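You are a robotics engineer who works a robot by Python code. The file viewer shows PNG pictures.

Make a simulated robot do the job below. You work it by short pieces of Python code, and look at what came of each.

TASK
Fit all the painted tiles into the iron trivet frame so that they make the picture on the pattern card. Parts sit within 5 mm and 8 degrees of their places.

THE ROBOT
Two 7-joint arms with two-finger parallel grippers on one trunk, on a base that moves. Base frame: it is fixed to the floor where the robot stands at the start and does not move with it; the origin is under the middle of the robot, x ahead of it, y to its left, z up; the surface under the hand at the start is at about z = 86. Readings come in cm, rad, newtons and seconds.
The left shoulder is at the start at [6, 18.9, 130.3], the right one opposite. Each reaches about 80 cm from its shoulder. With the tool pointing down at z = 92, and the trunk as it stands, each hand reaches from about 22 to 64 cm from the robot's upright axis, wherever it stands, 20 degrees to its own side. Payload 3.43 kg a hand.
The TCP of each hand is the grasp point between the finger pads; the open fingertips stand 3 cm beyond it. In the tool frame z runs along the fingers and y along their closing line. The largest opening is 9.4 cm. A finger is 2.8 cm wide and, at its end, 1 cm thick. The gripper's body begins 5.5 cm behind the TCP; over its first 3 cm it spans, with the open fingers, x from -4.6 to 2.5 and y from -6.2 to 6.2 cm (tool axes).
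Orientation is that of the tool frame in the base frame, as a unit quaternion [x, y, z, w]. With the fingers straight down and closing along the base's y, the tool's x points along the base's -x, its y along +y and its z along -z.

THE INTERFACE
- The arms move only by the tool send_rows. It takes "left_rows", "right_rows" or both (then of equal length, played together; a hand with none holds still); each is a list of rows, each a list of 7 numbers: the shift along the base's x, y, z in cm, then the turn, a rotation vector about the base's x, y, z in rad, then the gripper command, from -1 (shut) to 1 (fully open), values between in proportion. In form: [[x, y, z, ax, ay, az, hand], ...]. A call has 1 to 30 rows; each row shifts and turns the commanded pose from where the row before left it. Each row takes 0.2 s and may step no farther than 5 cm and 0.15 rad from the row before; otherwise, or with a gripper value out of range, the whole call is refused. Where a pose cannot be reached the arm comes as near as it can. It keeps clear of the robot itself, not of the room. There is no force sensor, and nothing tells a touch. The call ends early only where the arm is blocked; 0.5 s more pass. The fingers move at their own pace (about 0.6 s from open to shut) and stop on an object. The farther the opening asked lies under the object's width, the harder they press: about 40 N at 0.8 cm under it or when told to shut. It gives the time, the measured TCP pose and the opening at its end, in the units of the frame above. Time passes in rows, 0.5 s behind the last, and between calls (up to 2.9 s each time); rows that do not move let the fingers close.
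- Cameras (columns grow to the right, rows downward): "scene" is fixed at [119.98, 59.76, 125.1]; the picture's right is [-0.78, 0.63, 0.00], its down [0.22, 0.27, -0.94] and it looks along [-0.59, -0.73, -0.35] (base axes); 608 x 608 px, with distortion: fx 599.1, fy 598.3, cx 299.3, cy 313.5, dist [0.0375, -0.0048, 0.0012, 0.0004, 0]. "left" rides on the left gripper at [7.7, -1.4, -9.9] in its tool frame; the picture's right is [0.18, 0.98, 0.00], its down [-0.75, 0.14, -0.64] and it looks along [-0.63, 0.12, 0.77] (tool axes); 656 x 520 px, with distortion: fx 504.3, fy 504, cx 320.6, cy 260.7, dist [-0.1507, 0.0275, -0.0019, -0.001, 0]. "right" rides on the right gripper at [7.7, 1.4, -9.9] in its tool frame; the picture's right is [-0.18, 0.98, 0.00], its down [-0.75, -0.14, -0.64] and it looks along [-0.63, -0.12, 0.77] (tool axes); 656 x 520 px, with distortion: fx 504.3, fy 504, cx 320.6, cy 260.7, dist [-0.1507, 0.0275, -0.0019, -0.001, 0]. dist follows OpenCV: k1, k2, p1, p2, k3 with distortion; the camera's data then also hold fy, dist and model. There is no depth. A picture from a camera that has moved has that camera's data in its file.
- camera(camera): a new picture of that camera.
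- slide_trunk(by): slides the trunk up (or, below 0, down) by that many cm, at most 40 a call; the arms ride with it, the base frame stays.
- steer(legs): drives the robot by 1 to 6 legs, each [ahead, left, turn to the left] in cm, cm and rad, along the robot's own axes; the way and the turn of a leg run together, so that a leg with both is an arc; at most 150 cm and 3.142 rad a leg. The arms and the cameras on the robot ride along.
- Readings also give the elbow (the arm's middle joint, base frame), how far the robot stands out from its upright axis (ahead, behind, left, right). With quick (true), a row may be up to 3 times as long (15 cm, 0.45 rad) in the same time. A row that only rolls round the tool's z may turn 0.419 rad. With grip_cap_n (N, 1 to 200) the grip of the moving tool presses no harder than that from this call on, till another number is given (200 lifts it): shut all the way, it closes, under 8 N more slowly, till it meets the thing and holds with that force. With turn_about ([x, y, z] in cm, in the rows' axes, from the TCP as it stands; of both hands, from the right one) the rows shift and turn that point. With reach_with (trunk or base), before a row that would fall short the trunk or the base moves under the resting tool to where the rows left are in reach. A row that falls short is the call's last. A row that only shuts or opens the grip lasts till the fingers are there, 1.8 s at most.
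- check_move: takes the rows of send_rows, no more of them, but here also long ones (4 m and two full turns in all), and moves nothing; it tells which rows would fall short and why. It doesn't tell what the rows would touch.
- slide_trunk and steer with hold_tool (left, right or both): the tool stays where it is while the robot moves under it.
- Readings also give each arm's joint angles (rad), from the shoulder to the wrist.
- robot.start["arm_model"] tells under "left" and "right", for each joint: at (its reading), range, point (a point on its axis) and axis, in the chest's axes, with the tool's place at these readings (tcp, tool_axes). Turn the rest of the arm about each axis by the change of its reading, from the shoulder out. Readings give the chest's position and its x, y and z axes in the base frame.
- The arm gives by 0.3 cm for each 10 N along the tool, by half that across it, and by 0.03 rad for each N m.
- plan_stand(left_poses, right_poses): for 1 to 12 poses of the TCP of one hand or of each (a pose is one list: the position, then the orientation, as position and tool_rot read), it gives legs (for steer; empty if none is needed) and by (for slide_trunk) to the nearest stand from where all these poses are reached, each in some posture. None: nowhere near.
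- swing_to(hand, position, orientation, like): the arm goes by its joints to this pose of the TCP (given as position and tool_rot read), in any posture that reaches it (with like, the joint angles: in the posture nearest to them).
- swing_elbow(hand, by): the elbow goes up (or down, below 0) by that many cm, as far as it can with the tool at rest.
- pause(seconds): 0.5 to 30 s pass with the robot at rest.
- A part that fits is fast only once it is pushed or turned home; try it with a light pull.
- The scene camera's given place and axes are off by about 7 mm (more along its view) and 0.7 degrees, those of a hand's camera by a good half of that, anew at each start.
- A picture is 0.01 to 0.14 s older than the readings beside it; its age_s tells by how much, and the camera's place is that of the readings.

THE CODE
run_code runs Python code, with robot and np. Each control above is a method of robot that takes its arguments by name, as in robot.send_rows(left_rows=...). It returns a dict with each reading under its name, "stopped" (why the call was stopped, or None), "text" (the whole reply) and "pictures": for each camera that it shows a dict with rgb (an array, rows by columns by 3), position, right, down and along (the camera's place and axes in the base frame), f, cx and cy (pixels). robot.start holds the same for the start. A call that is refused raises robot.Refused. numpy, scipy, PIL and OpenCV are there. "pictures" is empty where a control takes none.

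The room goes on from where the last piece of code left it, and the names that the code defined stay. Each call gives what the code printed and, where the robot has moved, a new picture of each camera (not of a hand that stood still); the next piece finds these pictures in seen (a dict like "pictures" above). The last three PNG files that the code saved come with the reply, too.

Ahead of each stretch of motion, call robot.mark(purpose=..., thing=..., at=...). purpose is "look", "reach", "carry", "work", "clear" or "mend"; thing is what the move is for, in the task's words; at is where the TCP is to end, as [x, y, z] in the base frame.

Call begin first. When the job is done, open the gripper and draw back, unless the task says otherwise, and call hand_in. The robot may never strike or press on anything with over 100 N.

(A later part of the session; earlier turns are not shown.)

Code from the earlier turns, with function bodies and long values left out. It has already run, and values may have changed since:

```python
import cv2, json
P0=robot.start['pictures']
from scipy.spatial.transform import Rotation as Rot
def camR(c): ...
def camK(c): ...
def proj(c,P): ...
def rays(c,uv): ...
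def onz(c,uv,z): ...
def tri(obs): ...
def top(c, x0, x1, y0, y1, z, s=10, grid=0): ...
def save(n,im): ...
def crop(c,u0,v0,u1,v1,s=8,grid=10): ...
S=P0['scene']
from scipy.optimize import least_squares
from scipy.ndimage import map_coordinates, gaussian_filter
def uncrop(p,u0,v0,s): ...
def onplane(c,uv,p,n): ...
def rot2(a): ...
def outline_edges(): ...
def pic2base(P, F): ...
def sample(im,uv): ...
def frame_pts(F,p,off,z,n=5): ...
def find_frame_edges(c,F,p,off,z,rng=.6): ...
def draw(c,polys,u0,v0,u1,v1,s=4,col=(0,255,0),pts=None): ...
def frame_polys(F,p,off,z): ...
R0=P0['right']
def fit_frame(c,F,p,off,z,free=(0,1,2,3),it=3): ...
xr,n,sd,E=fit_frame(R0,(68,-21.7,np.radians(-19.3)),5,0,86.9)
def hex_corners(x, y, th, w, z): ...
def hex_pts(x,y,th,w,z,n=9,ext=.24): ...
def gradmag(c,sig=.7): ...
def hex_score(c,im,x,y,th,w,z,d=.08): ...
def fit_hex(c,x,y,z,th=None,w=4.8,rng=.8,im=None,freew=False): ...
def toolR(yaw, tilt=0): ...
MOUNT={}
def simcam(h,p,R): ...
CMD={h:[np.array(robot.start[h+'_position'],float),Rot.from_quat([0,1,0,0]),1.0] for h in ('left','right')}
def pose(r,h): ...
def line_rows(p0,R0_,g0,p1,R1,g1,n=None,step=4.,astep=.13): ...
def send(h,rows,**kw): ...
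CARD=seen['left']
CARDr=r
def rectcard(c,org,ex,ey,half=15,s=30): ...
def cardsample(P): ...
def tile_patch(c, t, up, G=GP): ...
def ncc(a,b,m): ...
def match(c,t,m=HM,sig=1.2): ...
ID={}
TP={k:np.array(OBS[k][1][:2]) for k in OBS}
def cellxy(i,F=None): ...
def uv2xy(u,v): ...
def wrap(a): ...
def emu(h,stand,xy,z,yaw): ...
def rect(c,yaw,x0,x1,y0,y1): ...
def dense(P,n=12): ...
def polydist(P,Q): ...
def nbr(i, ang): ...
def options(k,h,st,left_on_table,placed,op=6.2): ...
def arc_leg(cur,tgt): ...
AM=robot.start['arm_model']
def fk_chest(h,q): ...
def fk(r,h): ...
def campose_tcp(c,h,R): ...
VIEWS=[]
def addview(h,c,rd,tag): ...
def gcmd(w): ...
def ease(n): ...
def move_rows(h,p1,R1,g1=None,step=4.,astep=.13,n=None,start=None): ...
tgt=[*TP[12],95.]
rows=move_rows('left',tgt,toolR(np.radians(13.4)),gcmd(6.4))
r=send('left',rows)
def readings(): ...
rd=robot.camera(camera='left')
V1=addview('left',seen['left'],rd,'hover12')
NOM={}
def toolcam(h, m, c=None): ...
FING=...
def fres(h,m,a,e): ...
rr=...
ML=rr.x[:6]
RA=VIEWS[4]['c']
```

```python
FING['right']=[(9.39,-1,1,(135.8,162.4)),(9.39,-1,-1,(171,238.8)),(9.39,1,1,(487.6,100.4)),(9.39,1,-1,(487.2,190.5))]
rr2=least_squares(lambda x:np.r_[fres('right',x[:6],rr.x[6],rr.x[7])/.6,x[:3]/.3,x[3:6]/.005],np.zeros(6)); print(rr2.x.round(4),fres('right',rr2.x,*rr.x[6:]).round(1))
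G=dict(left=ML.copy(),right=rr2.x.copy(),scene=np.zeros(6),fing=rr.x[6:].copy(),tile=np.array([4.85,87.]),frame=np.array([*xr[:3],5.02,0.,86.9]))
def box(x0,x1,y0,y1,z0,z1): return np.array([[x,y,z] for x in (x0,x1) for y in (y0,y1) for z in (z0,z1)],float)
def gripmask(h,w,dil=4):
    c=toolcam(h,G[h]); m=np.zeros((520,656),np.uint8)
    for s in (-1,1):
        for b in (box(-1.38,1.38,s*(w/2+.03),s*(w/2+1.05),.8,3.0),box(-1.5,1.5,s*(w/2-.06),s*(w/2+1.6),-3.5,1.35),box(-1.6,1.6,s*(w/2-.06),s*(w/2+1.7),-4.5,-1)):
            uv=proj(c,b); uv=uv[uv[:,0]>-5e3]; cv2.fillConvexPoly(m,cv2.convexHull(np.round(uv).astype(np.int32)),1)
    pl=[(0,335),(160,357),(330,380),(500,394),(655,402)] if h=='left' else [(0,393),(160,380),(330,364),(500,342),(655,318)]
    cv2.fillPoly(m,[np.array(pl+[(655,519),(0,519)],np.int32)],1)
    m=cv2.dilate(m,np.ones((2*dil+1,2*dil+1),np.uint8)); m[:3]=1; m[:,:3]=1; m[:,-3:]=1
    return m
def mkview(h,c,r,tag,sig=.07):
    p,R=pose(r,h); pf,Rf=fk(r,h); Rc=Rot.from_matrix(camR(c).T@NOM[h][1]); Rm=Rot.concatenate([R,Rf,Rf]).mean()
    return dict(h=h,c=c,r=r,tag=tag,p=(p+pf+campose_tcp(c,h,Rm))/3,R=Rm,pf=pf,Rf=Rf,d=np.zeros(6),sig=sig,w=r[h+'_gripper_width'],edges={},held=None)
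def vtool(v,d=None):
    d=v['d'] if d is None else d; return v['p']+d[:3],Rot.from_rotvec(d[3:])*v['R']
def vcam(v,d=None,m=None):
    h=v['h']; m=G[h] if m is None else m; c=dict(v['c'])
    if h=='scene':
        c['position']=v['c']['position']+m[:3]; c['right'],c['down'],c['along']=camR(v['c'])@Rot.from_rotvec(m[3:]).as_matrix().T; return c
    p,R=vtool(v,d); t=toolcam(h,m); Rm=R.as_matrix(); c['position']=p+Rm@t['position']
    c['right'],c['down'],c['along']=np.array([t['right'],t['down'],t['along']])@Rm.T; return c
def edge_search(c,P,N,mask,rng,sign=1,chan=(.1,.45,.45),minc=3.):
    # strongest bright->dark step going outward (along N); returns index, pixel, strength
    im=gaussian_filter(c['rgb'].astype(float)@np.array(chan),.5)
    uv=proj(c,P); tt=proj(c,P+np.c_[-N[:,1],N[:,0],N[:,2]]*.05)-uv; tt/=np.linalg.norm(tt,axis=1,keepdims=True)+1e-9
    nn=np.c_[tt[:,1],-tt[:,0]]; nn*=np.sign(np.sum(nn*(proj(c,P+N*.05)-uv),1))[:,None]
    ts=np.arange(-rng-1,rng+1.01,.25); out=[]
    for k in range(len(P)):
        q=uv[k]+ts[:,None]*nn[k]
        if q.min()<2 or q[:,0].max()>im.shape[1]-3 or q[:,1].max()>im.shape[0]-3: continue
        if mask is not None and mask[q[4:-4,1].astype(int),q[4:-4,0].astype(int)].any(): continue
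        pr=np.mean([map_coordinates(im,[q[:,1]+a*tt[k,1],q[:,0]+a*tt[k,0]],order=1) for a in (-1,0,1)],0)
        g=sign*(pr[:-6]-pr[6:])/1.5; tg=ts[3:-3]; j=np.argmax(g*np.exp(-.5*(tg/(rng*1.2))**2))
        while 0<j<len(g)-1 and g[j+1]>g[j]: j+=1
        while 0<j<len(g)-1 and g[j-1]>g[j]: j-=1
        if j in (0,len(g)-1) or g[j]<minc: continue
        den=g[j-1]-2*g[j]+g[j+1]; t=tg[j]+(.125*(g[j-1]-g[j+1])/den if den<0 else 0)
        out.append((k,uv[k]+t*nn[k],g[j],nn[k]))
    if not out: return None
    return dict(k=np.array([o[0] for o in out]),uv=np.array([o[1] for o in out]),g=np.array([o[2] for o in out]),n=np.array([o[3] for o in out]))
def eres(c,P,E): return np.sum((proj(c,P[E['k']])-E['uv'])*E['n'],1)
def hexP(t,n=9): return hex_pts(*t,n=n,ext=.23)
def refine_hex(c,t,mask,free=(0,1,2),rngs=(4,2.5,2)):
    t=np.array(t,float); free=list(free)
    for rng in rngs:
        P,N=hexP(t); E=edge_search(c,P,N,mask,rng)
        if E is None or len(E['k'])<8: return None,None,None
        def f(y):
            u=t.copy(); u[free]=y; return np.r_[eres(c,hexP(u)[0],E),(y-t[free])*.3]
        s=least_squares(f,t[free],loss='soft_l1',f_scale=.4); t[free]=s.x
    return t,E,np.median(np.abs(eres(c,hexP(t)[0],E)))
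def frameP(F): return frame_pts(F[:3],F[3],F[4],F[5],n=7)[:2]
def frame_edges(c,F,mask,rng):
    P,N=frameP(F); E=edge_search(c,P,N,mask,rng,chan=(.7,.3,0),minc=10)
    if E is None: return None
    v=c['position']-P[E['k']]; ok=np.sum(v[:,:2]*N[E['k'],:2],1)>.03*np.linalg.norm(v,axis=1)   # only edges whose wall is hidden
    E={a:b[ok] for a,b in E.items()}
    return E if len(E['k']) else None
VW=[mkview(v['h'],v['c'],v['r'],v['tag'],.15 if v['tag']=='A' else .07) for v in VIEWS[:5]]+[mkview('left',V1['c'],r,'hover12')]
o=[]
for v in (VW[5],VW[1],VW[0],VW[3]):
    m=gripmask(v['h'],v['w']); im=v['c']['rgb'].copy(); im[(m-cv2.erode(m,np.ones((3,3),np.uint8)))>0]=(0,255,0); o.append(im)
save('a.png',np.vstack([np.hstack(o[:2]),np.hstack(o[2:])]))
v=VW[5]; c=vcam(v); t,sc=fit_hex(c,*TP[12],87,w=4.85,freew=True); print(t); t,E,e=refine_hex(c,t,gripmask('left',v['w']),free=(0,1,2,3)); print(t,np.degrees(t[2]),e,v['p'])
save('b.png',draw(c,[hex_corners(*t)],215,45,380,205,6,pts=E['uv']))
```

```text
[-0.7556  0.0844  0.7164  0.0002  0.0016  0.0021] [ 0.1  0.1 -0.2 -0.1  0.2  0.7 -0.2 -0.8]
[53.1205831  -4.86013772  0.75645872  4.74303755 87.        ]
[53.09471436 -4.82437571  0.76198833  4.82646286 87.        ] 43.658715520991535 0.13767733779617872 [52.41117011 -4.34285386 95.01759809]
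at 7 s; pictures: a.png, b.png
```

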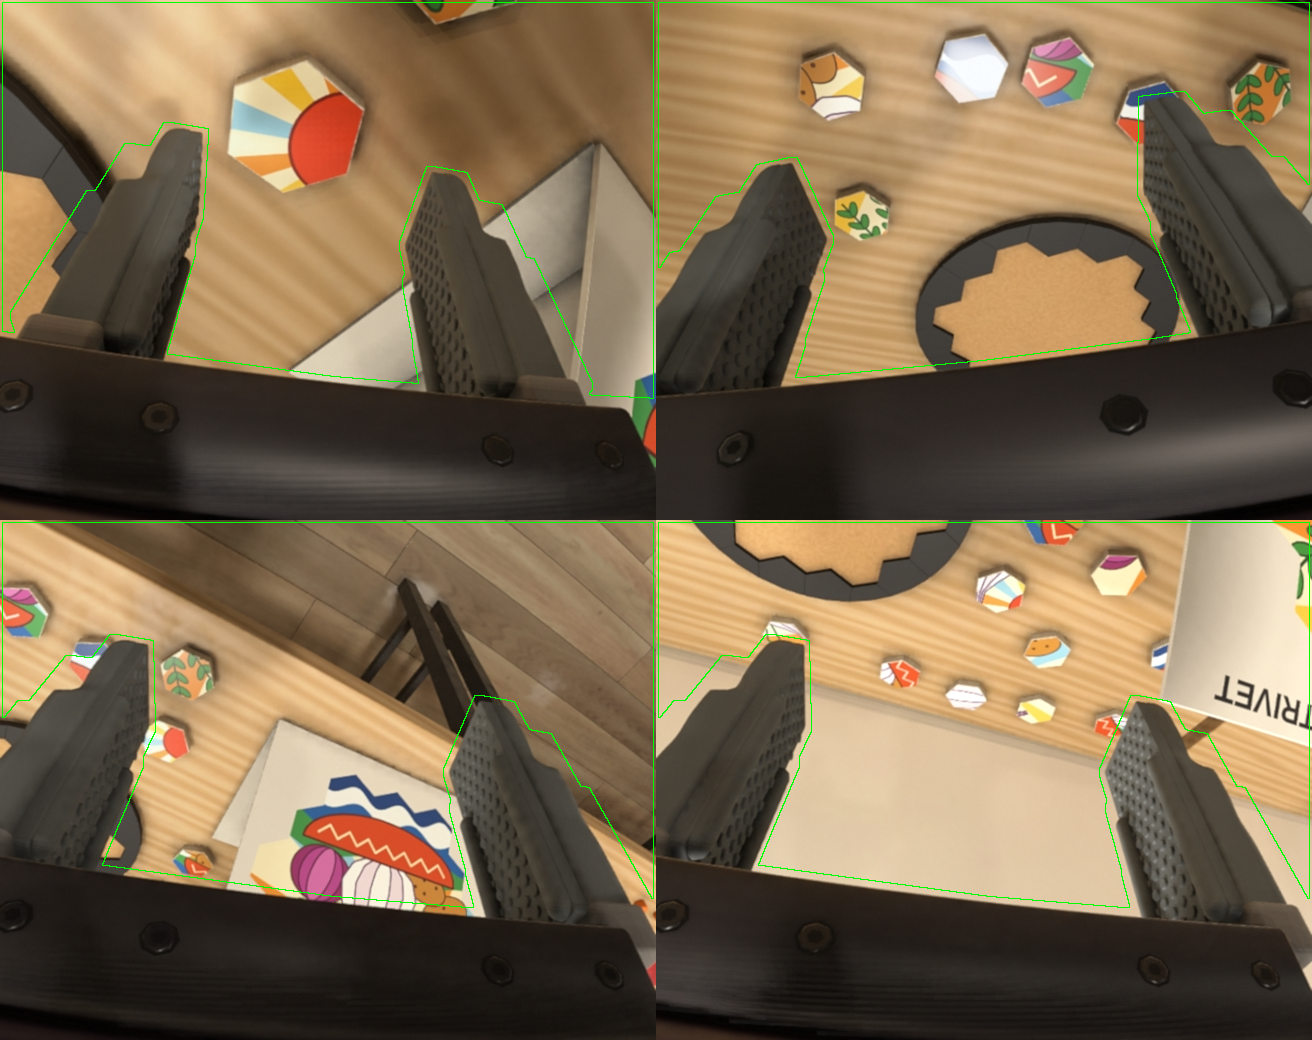

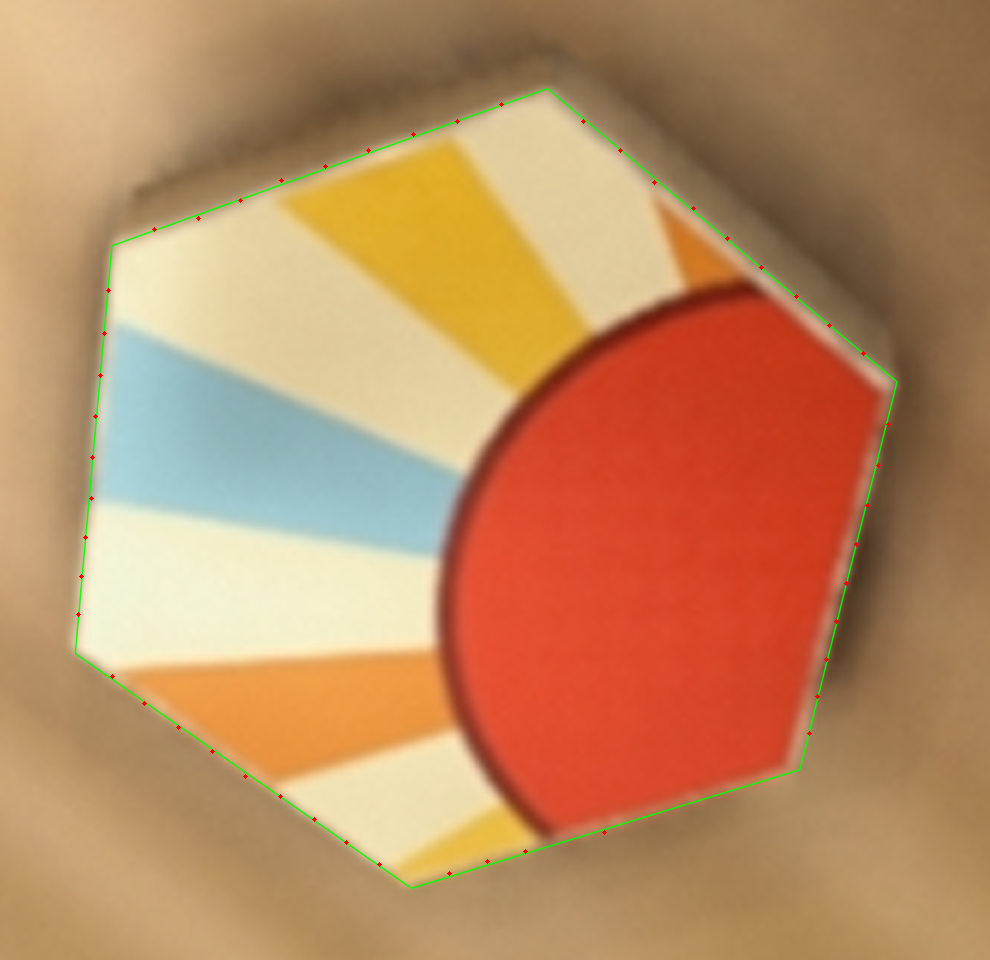

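```python
TT={k:np.array([*TP[k],ID[k][1]+np.pi/6]) for k in TP}   # tiles on the table: x,y,flat normal (= picture up + 30 deg)
def tfull(k,G_=None,TT_=None):
    G_=G if G_ is None else G_; TT_=TT if TT_ is None else TT_
    return np.r_[TT_[k],G_['tile']]
def vmask(v): return None if v['h']=='scene' else gripmask(v['h'],v['w'])
def collect(v,tiles,rng=.8,frame=True,verbose=True):
    c=vcam(v); m=vmask(v); im=gradmag(c); H,W=c['rgb'].shape[:2]
    for k in tiles:
        t=tfull(k); uv=proj(c,hexP(t)[0]); ok=(uv[:,0]>0)&(uv[:,0]<W-1)&(uv[:,1]>0)&(uv[:,1]<H-1)
        if m is not None: ok[ok]=m[uv[ok,1].astype(int),uv[ok,0].astype(int)]==0
        if ok.mean()<.6: continue
        t1,sc=fit_hex(c,t[0],t[1],t[4],th=t[2],w=t[3]-.05,rng=rng,im=im); t1[3]=t[3]
        t2,E,e=refine_hex(c,t1,m,free=(0,1,2,3),rngs=(2.5,2,1.5))
        if t2 is None or len(E['k'])<20: continue
        v['edges'][k]=E
        if verbose: print(v['h'],v['tag'],k,(t2-t)[:4].round(2),len(E['k']),round(e,2))
    if frame:
        F=G['frame'].copy(); E=None
        for rg in (12,5,2):
            E=frame_edges(c,F,m,rg)
            if E is None or len(E['k'])<10: E=None; break
            s=least_squares(lambda y:np.r_[eres(c,frameP(np.r_[y,F[4:]])[0],E),(y-G['frame'][:4])*[.3,.3,30,10]],F[:4],loss='soft_l1',f_scale=.4); F[:4]=s.x
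        if E is not None:
            v['edges']['F']=E
            if verbose: print(v['h'],v['tag'],'frame',(F-G['frame']).round(3),len(E['k']),np.median(np.abs(s.fun)).round(2))
SV=dict(h='scene',c=S,tag='start',edges={},d=np.zeros(6))
collect(SV,range(1,12),rng=.2)
for v in VW: collect(v,[k for k in TT if k!=19],rng=1.2)
```

```text
scene start 1 [-0.    0.06  0.06  0.04] 31 0.17
scene start 2 [-0.01 -0.01 -0.03  0.02] 53 0.1
scene start 3 [-0.02 -0.   -0.05 -0.01] 52 0.18
scene start 4 [-0.14  0.18  0.03  0.19] 43 0.2
scene start 5 [ 0.01  0.06  0.   -0.01] 53 0.21
scene start 6 [-0.11 -0.03  0.    0.17] 50 0.25
scene start 7 [-0.05 -0.03  0.01  0.08] 36 0.08
scene start 8 [-0.01 -0.04 -0.02  0.02] 54 0.24
scene start 9 [-0.01 -0.02 -0.01  0.01] 45 0.12
scene start 10 [ 0.01  0.01  0.01 -0.01] 40 0.15
scene start 11 [-0.15 -0.26 -0.03  0.39] 37 0.23
scene start frame [-0.573 -1.001 -0.012 -0.096  0.     0.   ] 96 0.12
left start 11 [-0.3  -0.25 -0.04  0.24] 34 0.3
left start 13 [ 0.59 -0.77 -0.02 -0.  ] 46 0.18
left start 15 [ 0.6  -0.46 -0.01  0.12] 33 0.18
left start 12 [ 0.31 -0.46 -0.    0.  ] 28 0.21
right start 13 [ 0.57 -0.39 -0.02  0.03] 36 0.2
right start 15 [ 0.63 -0.09 -0.    0.04] 50 0.18
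right start 16 [ 0.59  0.01 -0.02 -0.04] 54 0.08
right start 17 [ 0.56  0.18 -0.02 -0.01] 45 0.12
right start 18 [ 0.38  0.23 -0.01  0.01] 45 0.13
right start 14 [ 0.59 -0.25 -0.03  0.08] 29 0.08
right start frame [ 0.029 -0.107 -0.001 -0.083  0.     0.   ] 98 0.05
left card 9 [-0.57  0.67 -0.28 -0.21] 21 0.32
left card 11 [-0.5  -0.2  -0.04  0.02] 29 0.11
left card frame [-0.191 -0.67  -0.007 -0.091  0.     0.   ] 39 0.06
left A 2 [-0.28  0.09 -0.04  0.02] 54 0.09
left A 3 [-0.26  0.31 -0.02 -0.03] 54 0.08
left A 4 [-0.35  0.61  0.06  0.07] 36 0.17
left A 6 [-0.55 -0.74  0.07 -0.74] 25 0.19
left A 7 [-0.24 -0.05  0.01  0.07] 54 0.14
left A 8 [-0.19 -0.01  0.   -0.01] 45 0.19
left A 10 [-0.24 -0.21  0.01  0.  ] 49 0.18
right A 18 [ 0.36  0.16 -0.02 -0.05] 54 0.11
right A frame [-0.09  -0.107 -0.001 -0.097  0.     0.   ] 37 0.05
left hover12 12 [ 0.32 -0.32  0.   -0.02] 49 0.14
at 7 s; pictures: none, as the robot has not moved
```

```python
for k in (4,6,11): SV['edges'].pop(k)
VW[2]['edges'].pop(9); VW[3]['edges'].pop(6); VW[0]['edges'].pop(11)
from scipy.sparse import lil_matrix
PT={}   # placed tiles: key ('p',k) -> x,y,theta
G['ptop']=np.array([87.5])
def objP(key,G_,TT_):
    if key=='F': return frameP(G_['frame'])[0]
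    if isinstance(key,tuple): return hexP(np.r_[TT_[key],G_['tile'][0],G_['ptop'][0]])[0]
    return hexP(np.r_[TT_[key],G_['tile']])[0]
def bundle(views,verbose=True):
    blocks=[('G',k,len(G[k])) for k in ('left','right','scene','fing','tile','frame','ptop')]
    keys=[]; [keys.append(k) for v in views for k in v['edges'] if k!='F' and k not in keys]
    blocks+=[('T',k,3) for k in keys]+[('V',i,6) for i,v in enumerate(views) if v['h']!='scene']
    off={};n=0
    for b in blocks: off[b[:2]]=slice(n,n+b[2]); n+=b[2]
    x0=np.concatenate([G[k] if a=='G' else TT[k] if a=='T' else views[k]['d'] for a,k,_ in blocks])
    def unpack(x):
        return {k:x[off['G',k]] for a,k,_ in blocks if a=='G'},{k:x[off['T',k]] for k in keys},{k:x[off['V',k]] for a,k,_ in blocks if a=='V'}
    def parts(x):
        g,t,d=unpack(x); out=[]
        for h in ('left','right'):
            al=NOM[h][1]@g[h][:3]
            out.append((np.r_[fres(h,g[h],*g['fing'])/.6,al/[.25,.25,.6],g[h][3:]/.005],[('G',h),('G','fing')]))
        out.append((np.r_[(camR(S)@g['scene'][:3])/[.5,.5,1.2],g['scene'][3:]/.01],[('G','scene')]))
        out.append((np.r_[(g['fing']-[1.4,0])/[.2,.1],(g['frame'][5]-g['tile'][1]+.15)/.15,g['frame'][4]/.1,(g['ptop']-g['tile'][1]-.5)/.3],[('G','fing'),('G','frame'),('G','tile'),('G','ptop')]))
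        cache={}
        for i,v in enumerate(views):
            dep=[('G',v['h'])]
            if v['h']!='scene':
                dep.append(('V',i)); out.append((d[i]/([v['sig']]*3+[.0015]*3),[('V',i)]))
            c=vcam(v,d.get(i),g[v['h']])
            for k,E in v['edges'].items():
                if k not in cache: cache[k]=objP(k,g,t)
                e=eres(c,cache[k],E); e=e/np.sqrt(1+(e/.5)**2)**.5
                out.append((e/(.6 if k=='F' else 1.0),dep+([('G','frame')] if k=='F' else [('G','tile'),('G','ptop'),('T',k)])))
        return out
    ps=parts(x0); m=sum(len(p[0]) for p in ps); Sp=lil_matrix((m,n),dtype=int); j=0
    for e,dep in ps:
        for b in dep: Sp[j:j+len(e),off[b]]=1
        j+=len(e)
    from scipy.optimize._numdiff import approx_derivative, group_columns
    Sp=Sp.tocsr(); grp=group_columns(Sp); f=lambda x:np.concatenate([p[0] for p in parts(x)]); x=x0.copy()
    for it in range(8):
        e=f(x); J=approx_derivative(f,x,method='2-point',abs_step=1e-5,f0=e,sparsity=(Sp,grp)).toarray()
        Hs=J.T@J+1e-6*np.eye(n); dx=-np.linalg.solve(Hs,J.T@e); x+=dx
        if np.abs(dx).max()<2e-3: break
    g,t,d=unpack(x); sd=np.sqrt(np.diag(np.linalg.inv(Hs)))
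    for k in g:
        G[k]=g[k].copy()
        if verbose: print(k,G[k].round(4),'+-',sd[off['G',k]].round(4))
    for k in t: TT[k]=t[k].copy()
    for i in d: views[i]['d']=d[i].copy()
    if verbose: print('cost',(f(x)**2).sum().round(1),m,'it',it)
bundle([SV]+VW)
for v in VW: print(v['h'],v['tag'],v['d'].round(3))
for k in sorted(TT): print(k,TT[k].round(2),np.degrees(TT[k][2]-np.pi/6).round(1))
```

```text
left [ 0.0992  0.1673  0.2251 -0.0023  0.0017 -0.0035] +- [0.065  0.0406 0.0902 0.0022 0.0022 0.0016]
right [-0.7681  0.121   0.7125  0.0022  0.0025  0.0033] +- [0.0561 0.0434 0.082  0.0024 0.0028 0.0019]
scene [-0.3517 -0.5751 -0.0827  0.0076  0.0067  0.0008] +- [0.4587 0.4389 0.2599 0.0024 0.0023 0.0031]
fing [1.3599 0.0837] +- [0.011  0.0294]
tile [ 4.8381 86.9954] +- [0.0258 0.1827]
frame [ 68.2331 -22.0231  -0.3474   4.9083   0.0601  87.0352] +- [0.1865 0.1008 0.0023 0.0267 0.0367 0.1857]
ptop [87.4954] +- [0.3512]
cost 1221.9 1507 it 7
left start [ 0.005  0.037 -0.012  0.001  0.     0.   ]
right start [-0.006 -0.029 -0.024 -0.     0.     0.   ]
left card [ 0.013 -0.023  0.023 -0.001 -0.001 -0.   ]
left A [-0.02   0.105 -0.032  0.     0.     0.   ]
right A [-0.027 -0.011  0.045  0.    -0.    -0.   ]
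left hover12 [-0.001 -0.001  0.009  0.    -0.    -0.   ]
1 [102.79  10.36   2.68] 123.8
2 [100.4   -0.65   2.48] 112.3
3 [98.07 -9.99  1.94] 81.0
4 [ 93.93 -18.22  -0.78] -74.6
5 [ 87.96 -31.15   0.92] 23.0
6 [88.99 14.49  0.71] 10.7
7 [89.03 -0.3   0.24] -16.3
8 [80.62 -5.97  0.42] -5.8
9 [81.48 21.26  2.14] 92.9
10 [77.75  5.71  2.16] 93.6
11 [72.4  -1.31  3.1 ] 147.9
12 [52.82 -4.53  2.86] 133.6
13 [44.27 -2.05  1.77] 71.6
14 [ 44.6  -11.36   0.13] -22.4
15 [ 40.27 -18.31   3.25] 156.3
16 [ 38.78 -24.74  -0.  ] -30.1
17 [ 38.04 -35.7    2.19] 95.5
18 [ 50.12 -37.08  -1.95] -141.6
19 [ 23.58 -54.15   3.38] 163.6
at 7 s; pictures: none, as the robot has not moved
```

```python
def yaw_of(R): x=R.apply([-1,0,0]); return np.arctan2(x[1],x[0])
def rel_rows(dp,rv,g0,g1,n,lead=False):
    s=ease(n); sl=np.minimum(1,s/s[max(1,n-1)]) if lead else s
    return [[dp[0]*(sl[i+1]-sl[i]),dp[1]*(sl[i+1]-sl[i]),dp[2]*(s[i+1]-s[i]),*(np.array(rv)*(sl[i+1]-sl[i])),g0+(g1-g0)*(i+1)/n] for i in range(n)]
def snap(h,r,tag):
    c=robot.camera(camera=h)['pictures'][h]; v=mkview(h,c,r,tag); v['cmd']=(CMD[h][0].copy(),CMD[h][1]); VW.append(v); return v
DEPTH=.45
v=VW[5]; p,R=vtool(v); t=tfull(12); yg=t[2]-np.pi/6-2*np.pi/3
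tgt=np.array([t[0],t[1],t[4]-DEPTH+3]); dp=tgt-p; rv=(toolR(yg)*R.inv()).as_rotvec(); print(dp,rv)
robot.mark(purpose='reach',thing='tile with the sun, lower half',at=[float(x) for x in tgt])
g=CMD['left'][2]
r=send('left',rel_rows(dp,rv,g,gcmd(5.8),4,True)+[[0,0,0,0,0,0,-1]],grip_cap_n=15)
print(r['text'])
v=snap('left',r,'grip12')
print(v['p'],v['pf']-VW[5]['pf'])
save('a.png',crop(v['c'],170,90,470,330,4))
```

```text
[ 0.40772688 -0.18153972 -5.4808068 ] [-0.0019089   0.0004894   0.00115204]
left t 9.7 stopped None pos [52.86 -4.73 89.52] err [-0.33 -0.04  0.  ] rot err [ 0.    -0.003  0.002] w 4.74 pics []
time: 9.7
left_position: [52.86, -4.73, 89.52]
left_tool_rot: [-0.118, 0.993, -0.001, 0.001]
left_gripper_width: 4.74
left_joint angles: [-0.372, 0.546, 1.239, 1.349, -0.723, 0.005, 1.689]
left_elbow: [50.2, -2.08, 136.95]
right_position: [44.21, -36.29, 114.61]
right_tool_rot: [0.178, 0.984, 0.0, -0.001]
right_gripper_width: 9.39
right_joint angles: [0.162, 0.182, 0.321, 2.194, 0.0, 0.445, -0.164]
right_elbow: [31.54, -28.89, 157.95]
left joints allow a turn about the tool's z of: [6.283, -4.887]
trunk travel left (down, up): [-87.5, 11.5]
robot x, y, heading: [20.66, -2.39, -0.355]
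stands out: [38.8, 25.8, 27.3, 29.7]
chest position: [20.73, -2.53, 130.19]
chest axes: [[0.9369, -0.3496, -0.0009], [0.3496, 0.9369, 0.0004], [0.0007, -0.0007, 1.0]]
[52.8703482  -4.69748159 89.50561918] [ 0.43404712 -0.36307304 -5.48359078]
at 10 s; pictures: scene, left, a.png
```

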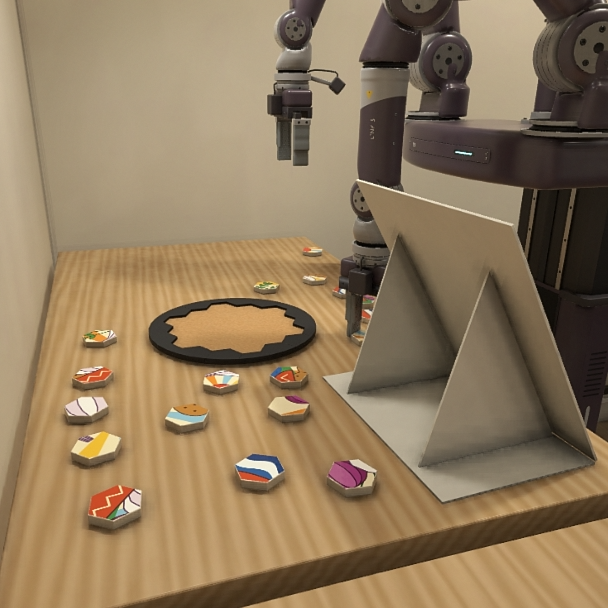

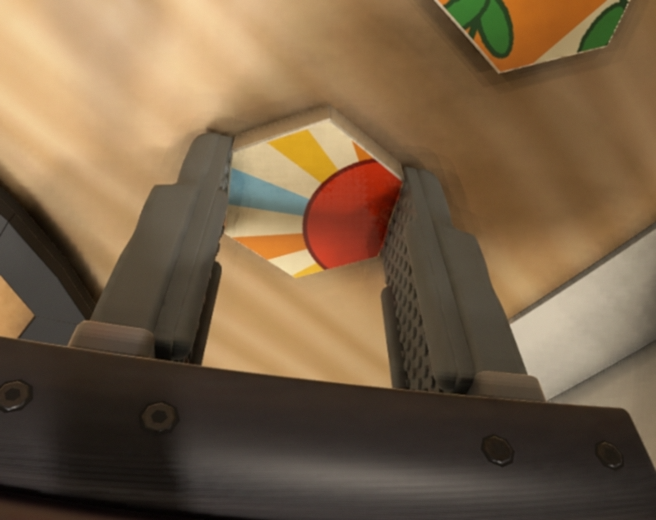

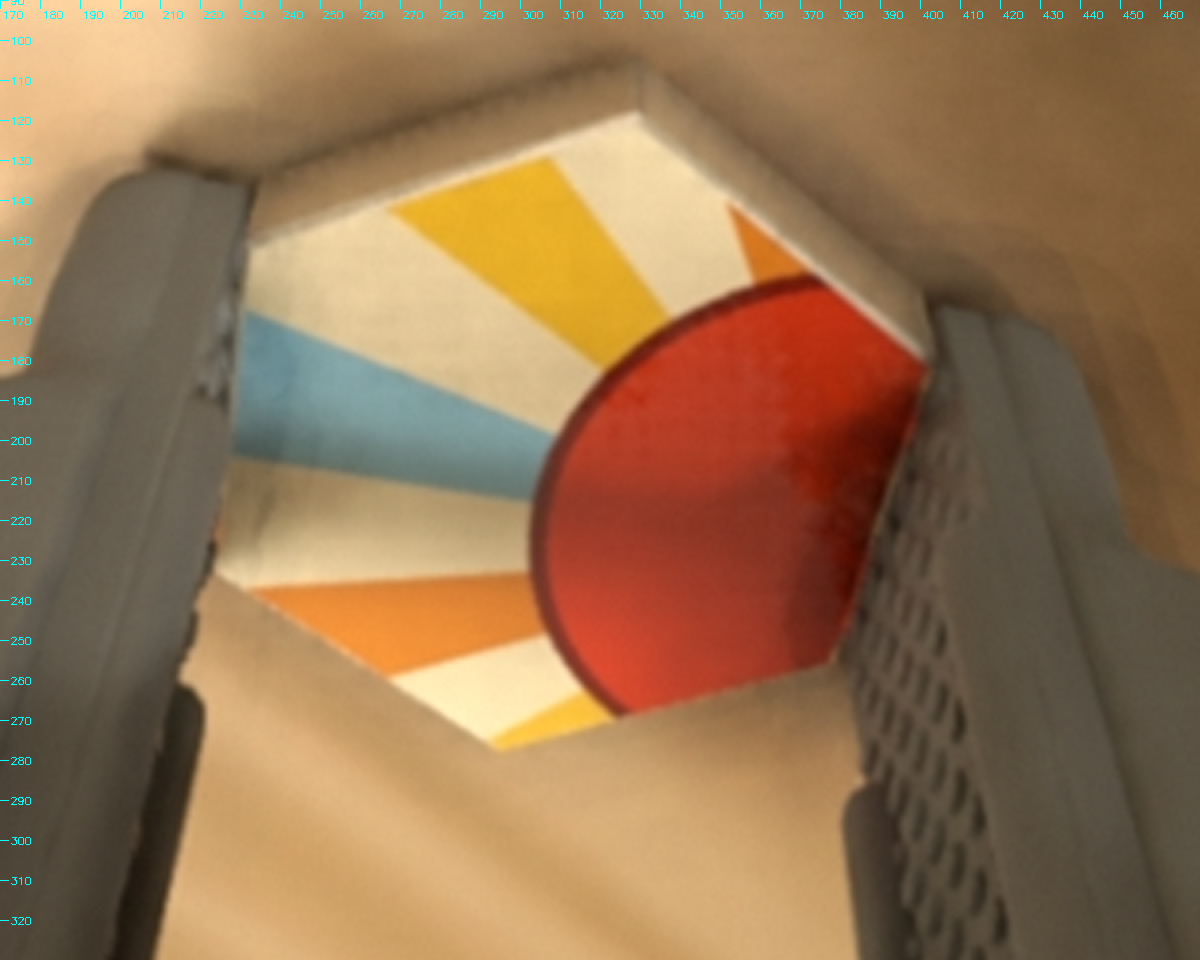

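```python
def color_edge(c,P,N,mask,rng,minc=8.):
    # strongest colour step near the model edge
    im=gaussian_filter(c['rgb'].astype(float),(.5,.5,0))
    uv=proj(c,P); tt=proj(c,P+np.cross([0,0,1.],N)*.05)-uv; tt/=np.linalg.norm(tt,axis=1,keepdims=True)+1e-9
    nn=np.c_[tt[:,1],-tt[:,0]]; nn*=np.sign(np.sum(nn*(proj(c,P+N*.05)-uv),1))[:,None]
    return uv,tt,nn,im
def heldP(x,n=11,w=None):
    # tile top in the tool frame: x,y,z,turn,tilt about y, tilt about x
    P,N=hex_pts(0,0,np.pi/2,G['tile'][0] if w is None else w,0,n=n,ext=.24); R=Rot.from_rotvec([x[5],x[4],x[3]])
    return R.apply(P)+x[:3],R.apply(N)
def profiles(c,P,N,half=8):
    uv,tt,nn,im=color_edge(c,P,N,None,0); ts=np.arange(-half,half+.01,.25)
    return np.array([sample(im,uv[k]+ts[:,None]*nn[k]) for k in range(len(P))])
def fit_held(v,x0=None,verbose=True):
    h=v['h']; c=toolcam(h,G[h],v['c']); x=np.array([0,0,3-DEPTH,0,0,0.]) if x0 is None else x0.copy(); pri=x.copy()
    for rng in (5,2.5,2):
        P,N=heldP(x); E=edge_search(c,P,N,None,rng,minc=3)
        s=least_squares(lambda y:np.r_[eres(c,heldP(y)[0],E),(y-pri)/[.3,.1,.15,.01,.01,.004]*.3],x,loss='soft_l1',f_scale=.3); x=s.x
    e=eres(c,heldP(x)[0],E)
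    if verbose: print('held',x.round(3),[ (int((E['k']//11==i).sum()),np.median(e[E['k']//11==i]).round(2) if (E['k']//11==i).any() else None) for i in range(6)])
    return x,E,c
x,E,c=fit_held(v)
def heldC(x): 
    R=Rot.from_rotvec([x[5],x[4],x[3]]); return R.apply(hex_corners(0,0,np.pi/2,G['tile'][0],0))+x[:3]
save('a.png',draw(c,[heldC(x)],200,90,430,300,5,pts=E['uv']))
pr=profiles(c,*heldP(x,n=25)); im=cv2.resize(pr.astype(np.uint8).transpose(1,0,2),None,fx=8,fy=6,interpolation=cv2.INTER_NEAREST); im[im.shape[0]//2,::4]=(0,255,0); save('b.png',im)
```

```text
held [ 0.05   0.043  2.494 -0.003 -0.081  0.004] [(6, np.float64(0.13)), (3, np.float64(-0.29)), (1, np.float64(1.04)), (8, np.float64(-0.05)), (5, np.float64(0.26)), (11, np.float64(-0.22))]
at 10 s; pictures: a.png, b.png
```

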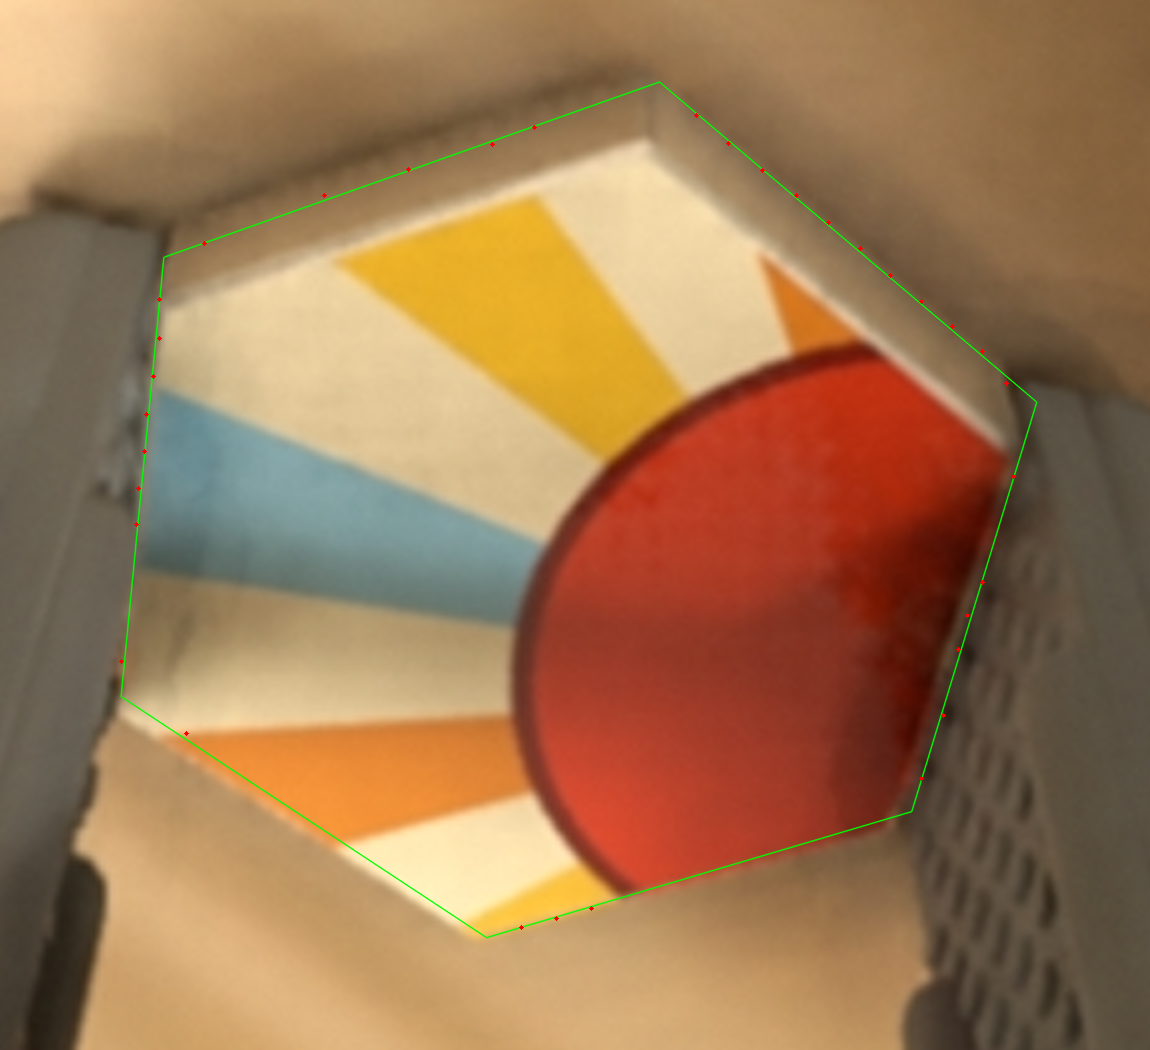

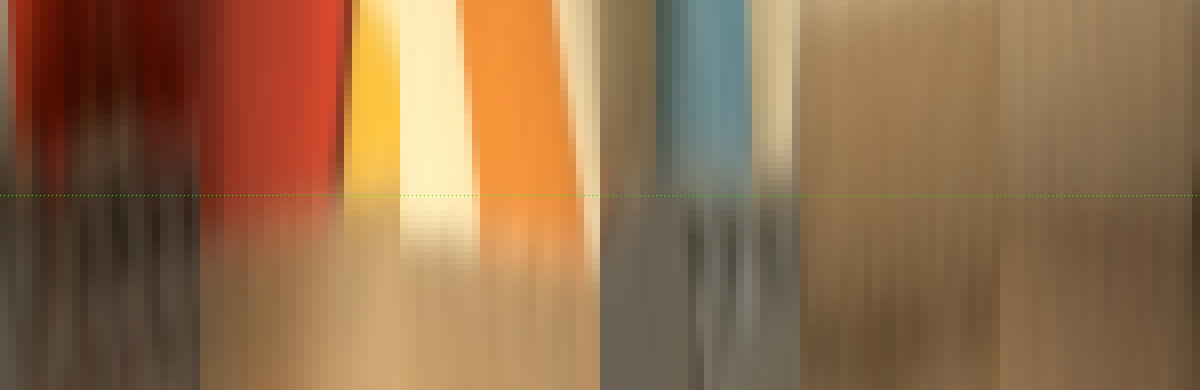

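```python
from scipy.special import erf
BEV=.05; CREAM=np.array([240,218,180.])
def tile_edges(c,P,N,Up,mask,rng,sig=.95,mins=250.):
    # P: outer (bevel foot) points, N: outward normals, Up: tile's up vector
    im=c['rgb'].astype(float); Hh,Ww=im.shape[:2]
    uv=proj(c,P); tt=proj(c,P+np.cross(Up,N)*.05)-uv; tt/=np.linalg.norm(tt,axis=1,keepdims=True)+1e-9
    nn=np.c_[tt[:,1],-tt[:,0]]; nn*=np.sign(np.sum(nn*(proj(c,P+N*.05)-uv),1))[:,None]
    bw=np.maximum(.05,np.sum((uv-proj(c,P-N*BEV+Up*BEV))*nn,1))
    ss=np.arange(-rng,rng+.01,.25); tw=np.arange(-3,3.01,.5); out=[]
    for k in range(len(P)):
        b=bw[k]; T=ss[:,None]-b/2+tw[None]; q=uv[k]+T[...,None]*nn[k]
        if q.min()<1 or q[...,0].max()>Ww-2 or q[...,1].max()>Hh-2: continue
        if mask is not None:
            qq=uv[k]+np.array([-2.,0,2.])[:,None]*nn[k]
            if mask[qq[:,1].astype(int),qq[:,0].astype(int)].any(): continue
        I=(sample(im,q)+sample(im,q+tt[k])+sample(im,q-tt[k]))/3
        F1=.5+.5*erf((tw+b/2)/sig/1.414); F2=.5+.5*erf((tw-b/2)/sig/1.414)
        Bm=np.c_[1-F1,F2]; B2=F1-F2; Pr=np.eye(len(tw))-Bm@np.linalg.pinv(Bm)
        Rr=np.einsum('ij,sjc->sic',Pr,I); b2=Pr@B2
        co=np.einsum('ij,sjc->sic',np.linalg.pinv(Bm),I)
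        k0=np.clip(co[:,:,0].max(1)/240,.45,1.0)*.9
        num=np.einsum('sic,i,c->s',Rr,b2,CREAM); den=(b2@b2)*(CREAM@CREAM); lam=2500.
        kk=np.clip((num+lam*k0)/(den+lam),.25,1.15)
        sse=(Rr**2).sum((1,2))-2*kk*num+kk*kk*den+lam*(kk-k0)**2
        tot=((I-I.mean(1,keepdims=True))**2).sum((1,2))
        sc=(tot-2.5*sse); j=np.argmax(np.where(sc>0,sc*np.exp(-.5*(ss/(rng*1.0))**2),sc))
        while 0<j<len(ss)-1 and sse[j+1]<sse[j] and sc[j+1]>0: j+=1
        while 0<j<len(ss)-1 and sse[j-1]<sse[j] and sc[j-1]>0: j-=1
        if j in (0,len(ss)-1) or sc[j]<mins: continue
        dn=sse[j-1]-2*sse[j]+sse[j+1]
        if dn<=0: continue
        s=ss[j]+np.clip(.125*(sse[j-1]-sse[j+1])/dn,-.25,.25)
        out.append((k,uv[k]+s*nn[k],sc[j],nn[k]))
    if not out: return None
    return dict(k=np.array([o[0] for o in out]),uv=np.array([o[1] for o in out]),g=np.array([o[2] for o in out]),n=np.array([o[3] for o in out]))
WT=4.8
def heldP(x,n=11):
    P,N=hex_pts(0,0,np.pi/2,WT,BEV,n=n,ext=.24); R=Rot.from_rotvec([x[5],x[4],x[3]])
    return R.apply(P)+x[:3],R.apply(N)
def heldC(x):
    R=Rot.from_rotvec([x[5],x[4],x[3]]); return R.apply(hex_corners(0,0,np.pi/2,WT,BEV))+x[:3]
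def gscore(c,im,P,N,d=.06):
    a=sample(im,proj(c,P+N*d)); b=sample(im,proj(c,P-N*(d+.04))); return np.mean(np.minimum(np.linalg.norm(a-b,axis=1),90))
def fit_held(v,verbose=True):
    h=v['h']; c=toolcam(h,G[h],v['c']); im=gradmag(c); pri=np.array([0,0,3-DEPTH,0,0,0.])
    x=max((np.array([a,b,z,0,0,0.]) for a in np.arange(-.7,.71,.04) for b in (-.04,0,.04) for z in np.arange(2.25,2.9,.07)),key=lambda x:gscore(c,im,*heldP(x)))
    for rng in (3,2,1.5):
        P,N=heldP(x); E=tile_edges(c,P,N,np.array([0,0,-1.]),None,rng)
        s=least_squares(lambda y:np.r_[eres(c,heldP(y)[0],E),(y-pri)/[.5,.1,.2,.01,.01,.004]*.3],x,loss='soft_l1',f_scale=.3); x=s.x
    e=eres(c,heldP(x)[0],E)
    if verbose: print('held',x.round(3),[(int((E['k']//11==i).sum()),float(np.median(e[E['k']//11==i]).round(2)) if (E['k']//11==i).any() else None) for i in range(6)],'mad',np.median(np.abs(e)).round(2))
    v['held']=x
    return x,E,c
x,E,c=fit_held(v)
save('a.png',draw(c,[heldC(x)],200,90,430,300,5,pts=E['uv']))
pr=profiles(c,*heldP(x,n=25)); im=cv2.resize(pr.astype(np.uint8).transpose(1,0,2),None,fx=8,fy=6,interpolation=cv2.INTER_NEAREST); im[im.shape[0]//2,::4]=(0,255,0); save('b.png',im)
# same tile in the hover picture, in that picture's tool frame
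def fit_tile_tool(v,x,verbose=True):
    h=v['h']; c=toolcam(h,G[h],v['c']); pri=x.copy()
    for rng in (4,2,1.5):
        P,N=heldP(x); E=tile_edges(c,P,N,np.array([0,0,-1.]),vmask(v),rng)
        s=least_squares(lambda y:np.r_[eres(c,heldP(y)[0],E),(y-pri)/[.5,.5,.3,.1,.004,.004]*.3],x,loss='soft_l1',f_scale=.3); x=s.x
    e=eres(c,heldP(x)[0],E)
    if verbose: print('tile in tool',x.round(3),[(int((E['k']//11==i).sum()),float(np.median(e[E['k']//11==i]).round(2)) if (E['k']//11==i).any() else None) for i in range(6)])
    return x,E,c
p,R=vtool(VW[5]); x0=np.r_[R.inv().apply(np.r_[TT[12][:2],87]-p),0,0,0]; print(x0); xh,_,_=fit_tile_tool(VW[5],x0)
print('moved (base axes) by pictures',R.apply(xh[:3])-vtool(v)[1].apply(x[:3]),'commanded',dp)
```

```text
held [-0.173  0.008  2.429  0.005 -0.002 -0.   ] [(7, -0.09), (11, 0.09), (11, -0.07), (10, 0.01), (11, -0.05), (11, 0.17)] mad 0.18
[-0.3465312  -0.2858598   8.02603973  0.          0.          0.        ]
tile in tool [-0.44  -0.392  8.08  -0.007 -0.002 -0.026] [(10, 0.03), (11, -0.11), (2, 1.46), (0, None), (11, 0.09), (10, 0.06)]
moved (base axes) by pictures [ 0.34761368 -0.30993935 -5.65249968] commanded [ 0.40772688 -0.18153972 -5.4808068 ]
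at 10 s; pictures: a.png, b.png
```

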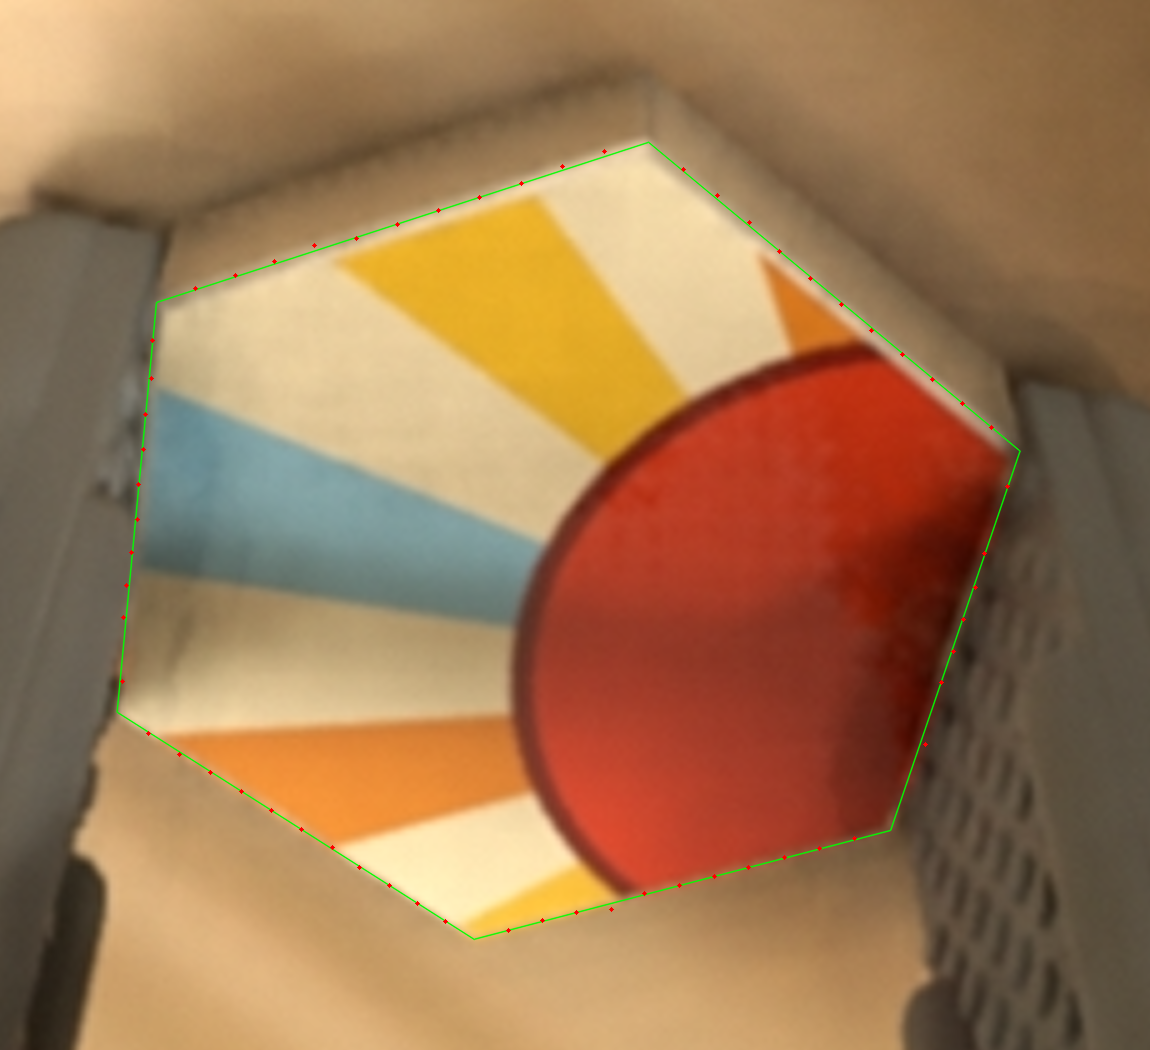

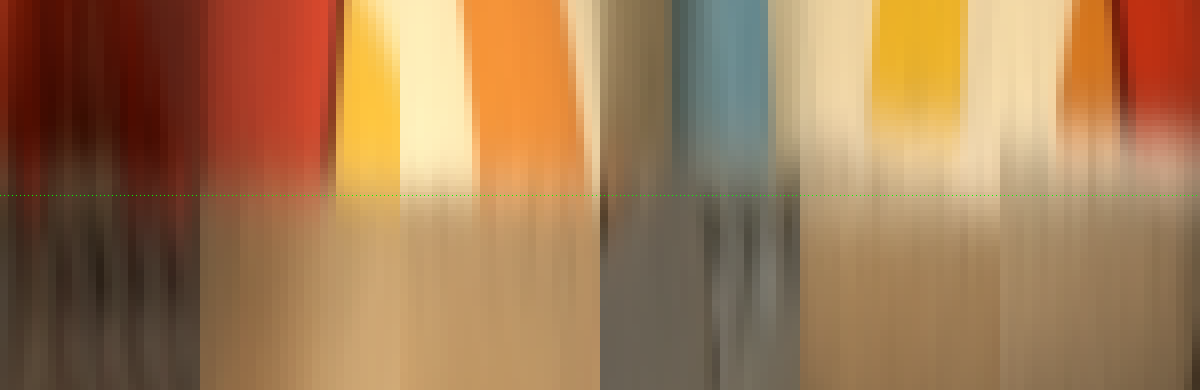

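```python
c5=toolcam('left',G['left'],VW[5]['c'])
P,N=heldP(x0); E=tile_edges(c5,P,N,np.array([0,0,-1.]),vmask(VW[5]),4)
save('a.png',draw(c5,[heldC(x0)],215,45,380,205,6,pts=E['uv']))
print(eres(c5,P,E).round(1),E['k'])
print(TT[12],VW[5]['edges'].keys(),VW[5]['tag'])
```

```text
[ 3.7  3.6  2.3  2.1  3.7  1.9  3.5  1.8 -0.1 -0.7 -0.5 -0.6 -0.7 -0.5 -0.4 -0.3  3.2 -0.3 -0.4  1.1 -3.5  2.7  3.5  0.9  0.2 -0.1 -0.1  0.2 -2.  -2.   0.1
 -0.1 -0.2 -0.2  3.5  3.6  3.6  3.6  3.5  3.6  3.6  3.7  3.7] [ 0  3  4  5  6  7  8  9 12 13 14 15 16 17 18 19 20 21 26 31 32 41 42 43 44 45 46 47 48 49 50 51 52 53 55 56 57 58 59 60 61 62 63]
[52.81766532 -4.5254322   2.85527762] dict_keys([12]) hover12
at 10 s; pictures: a.png
```

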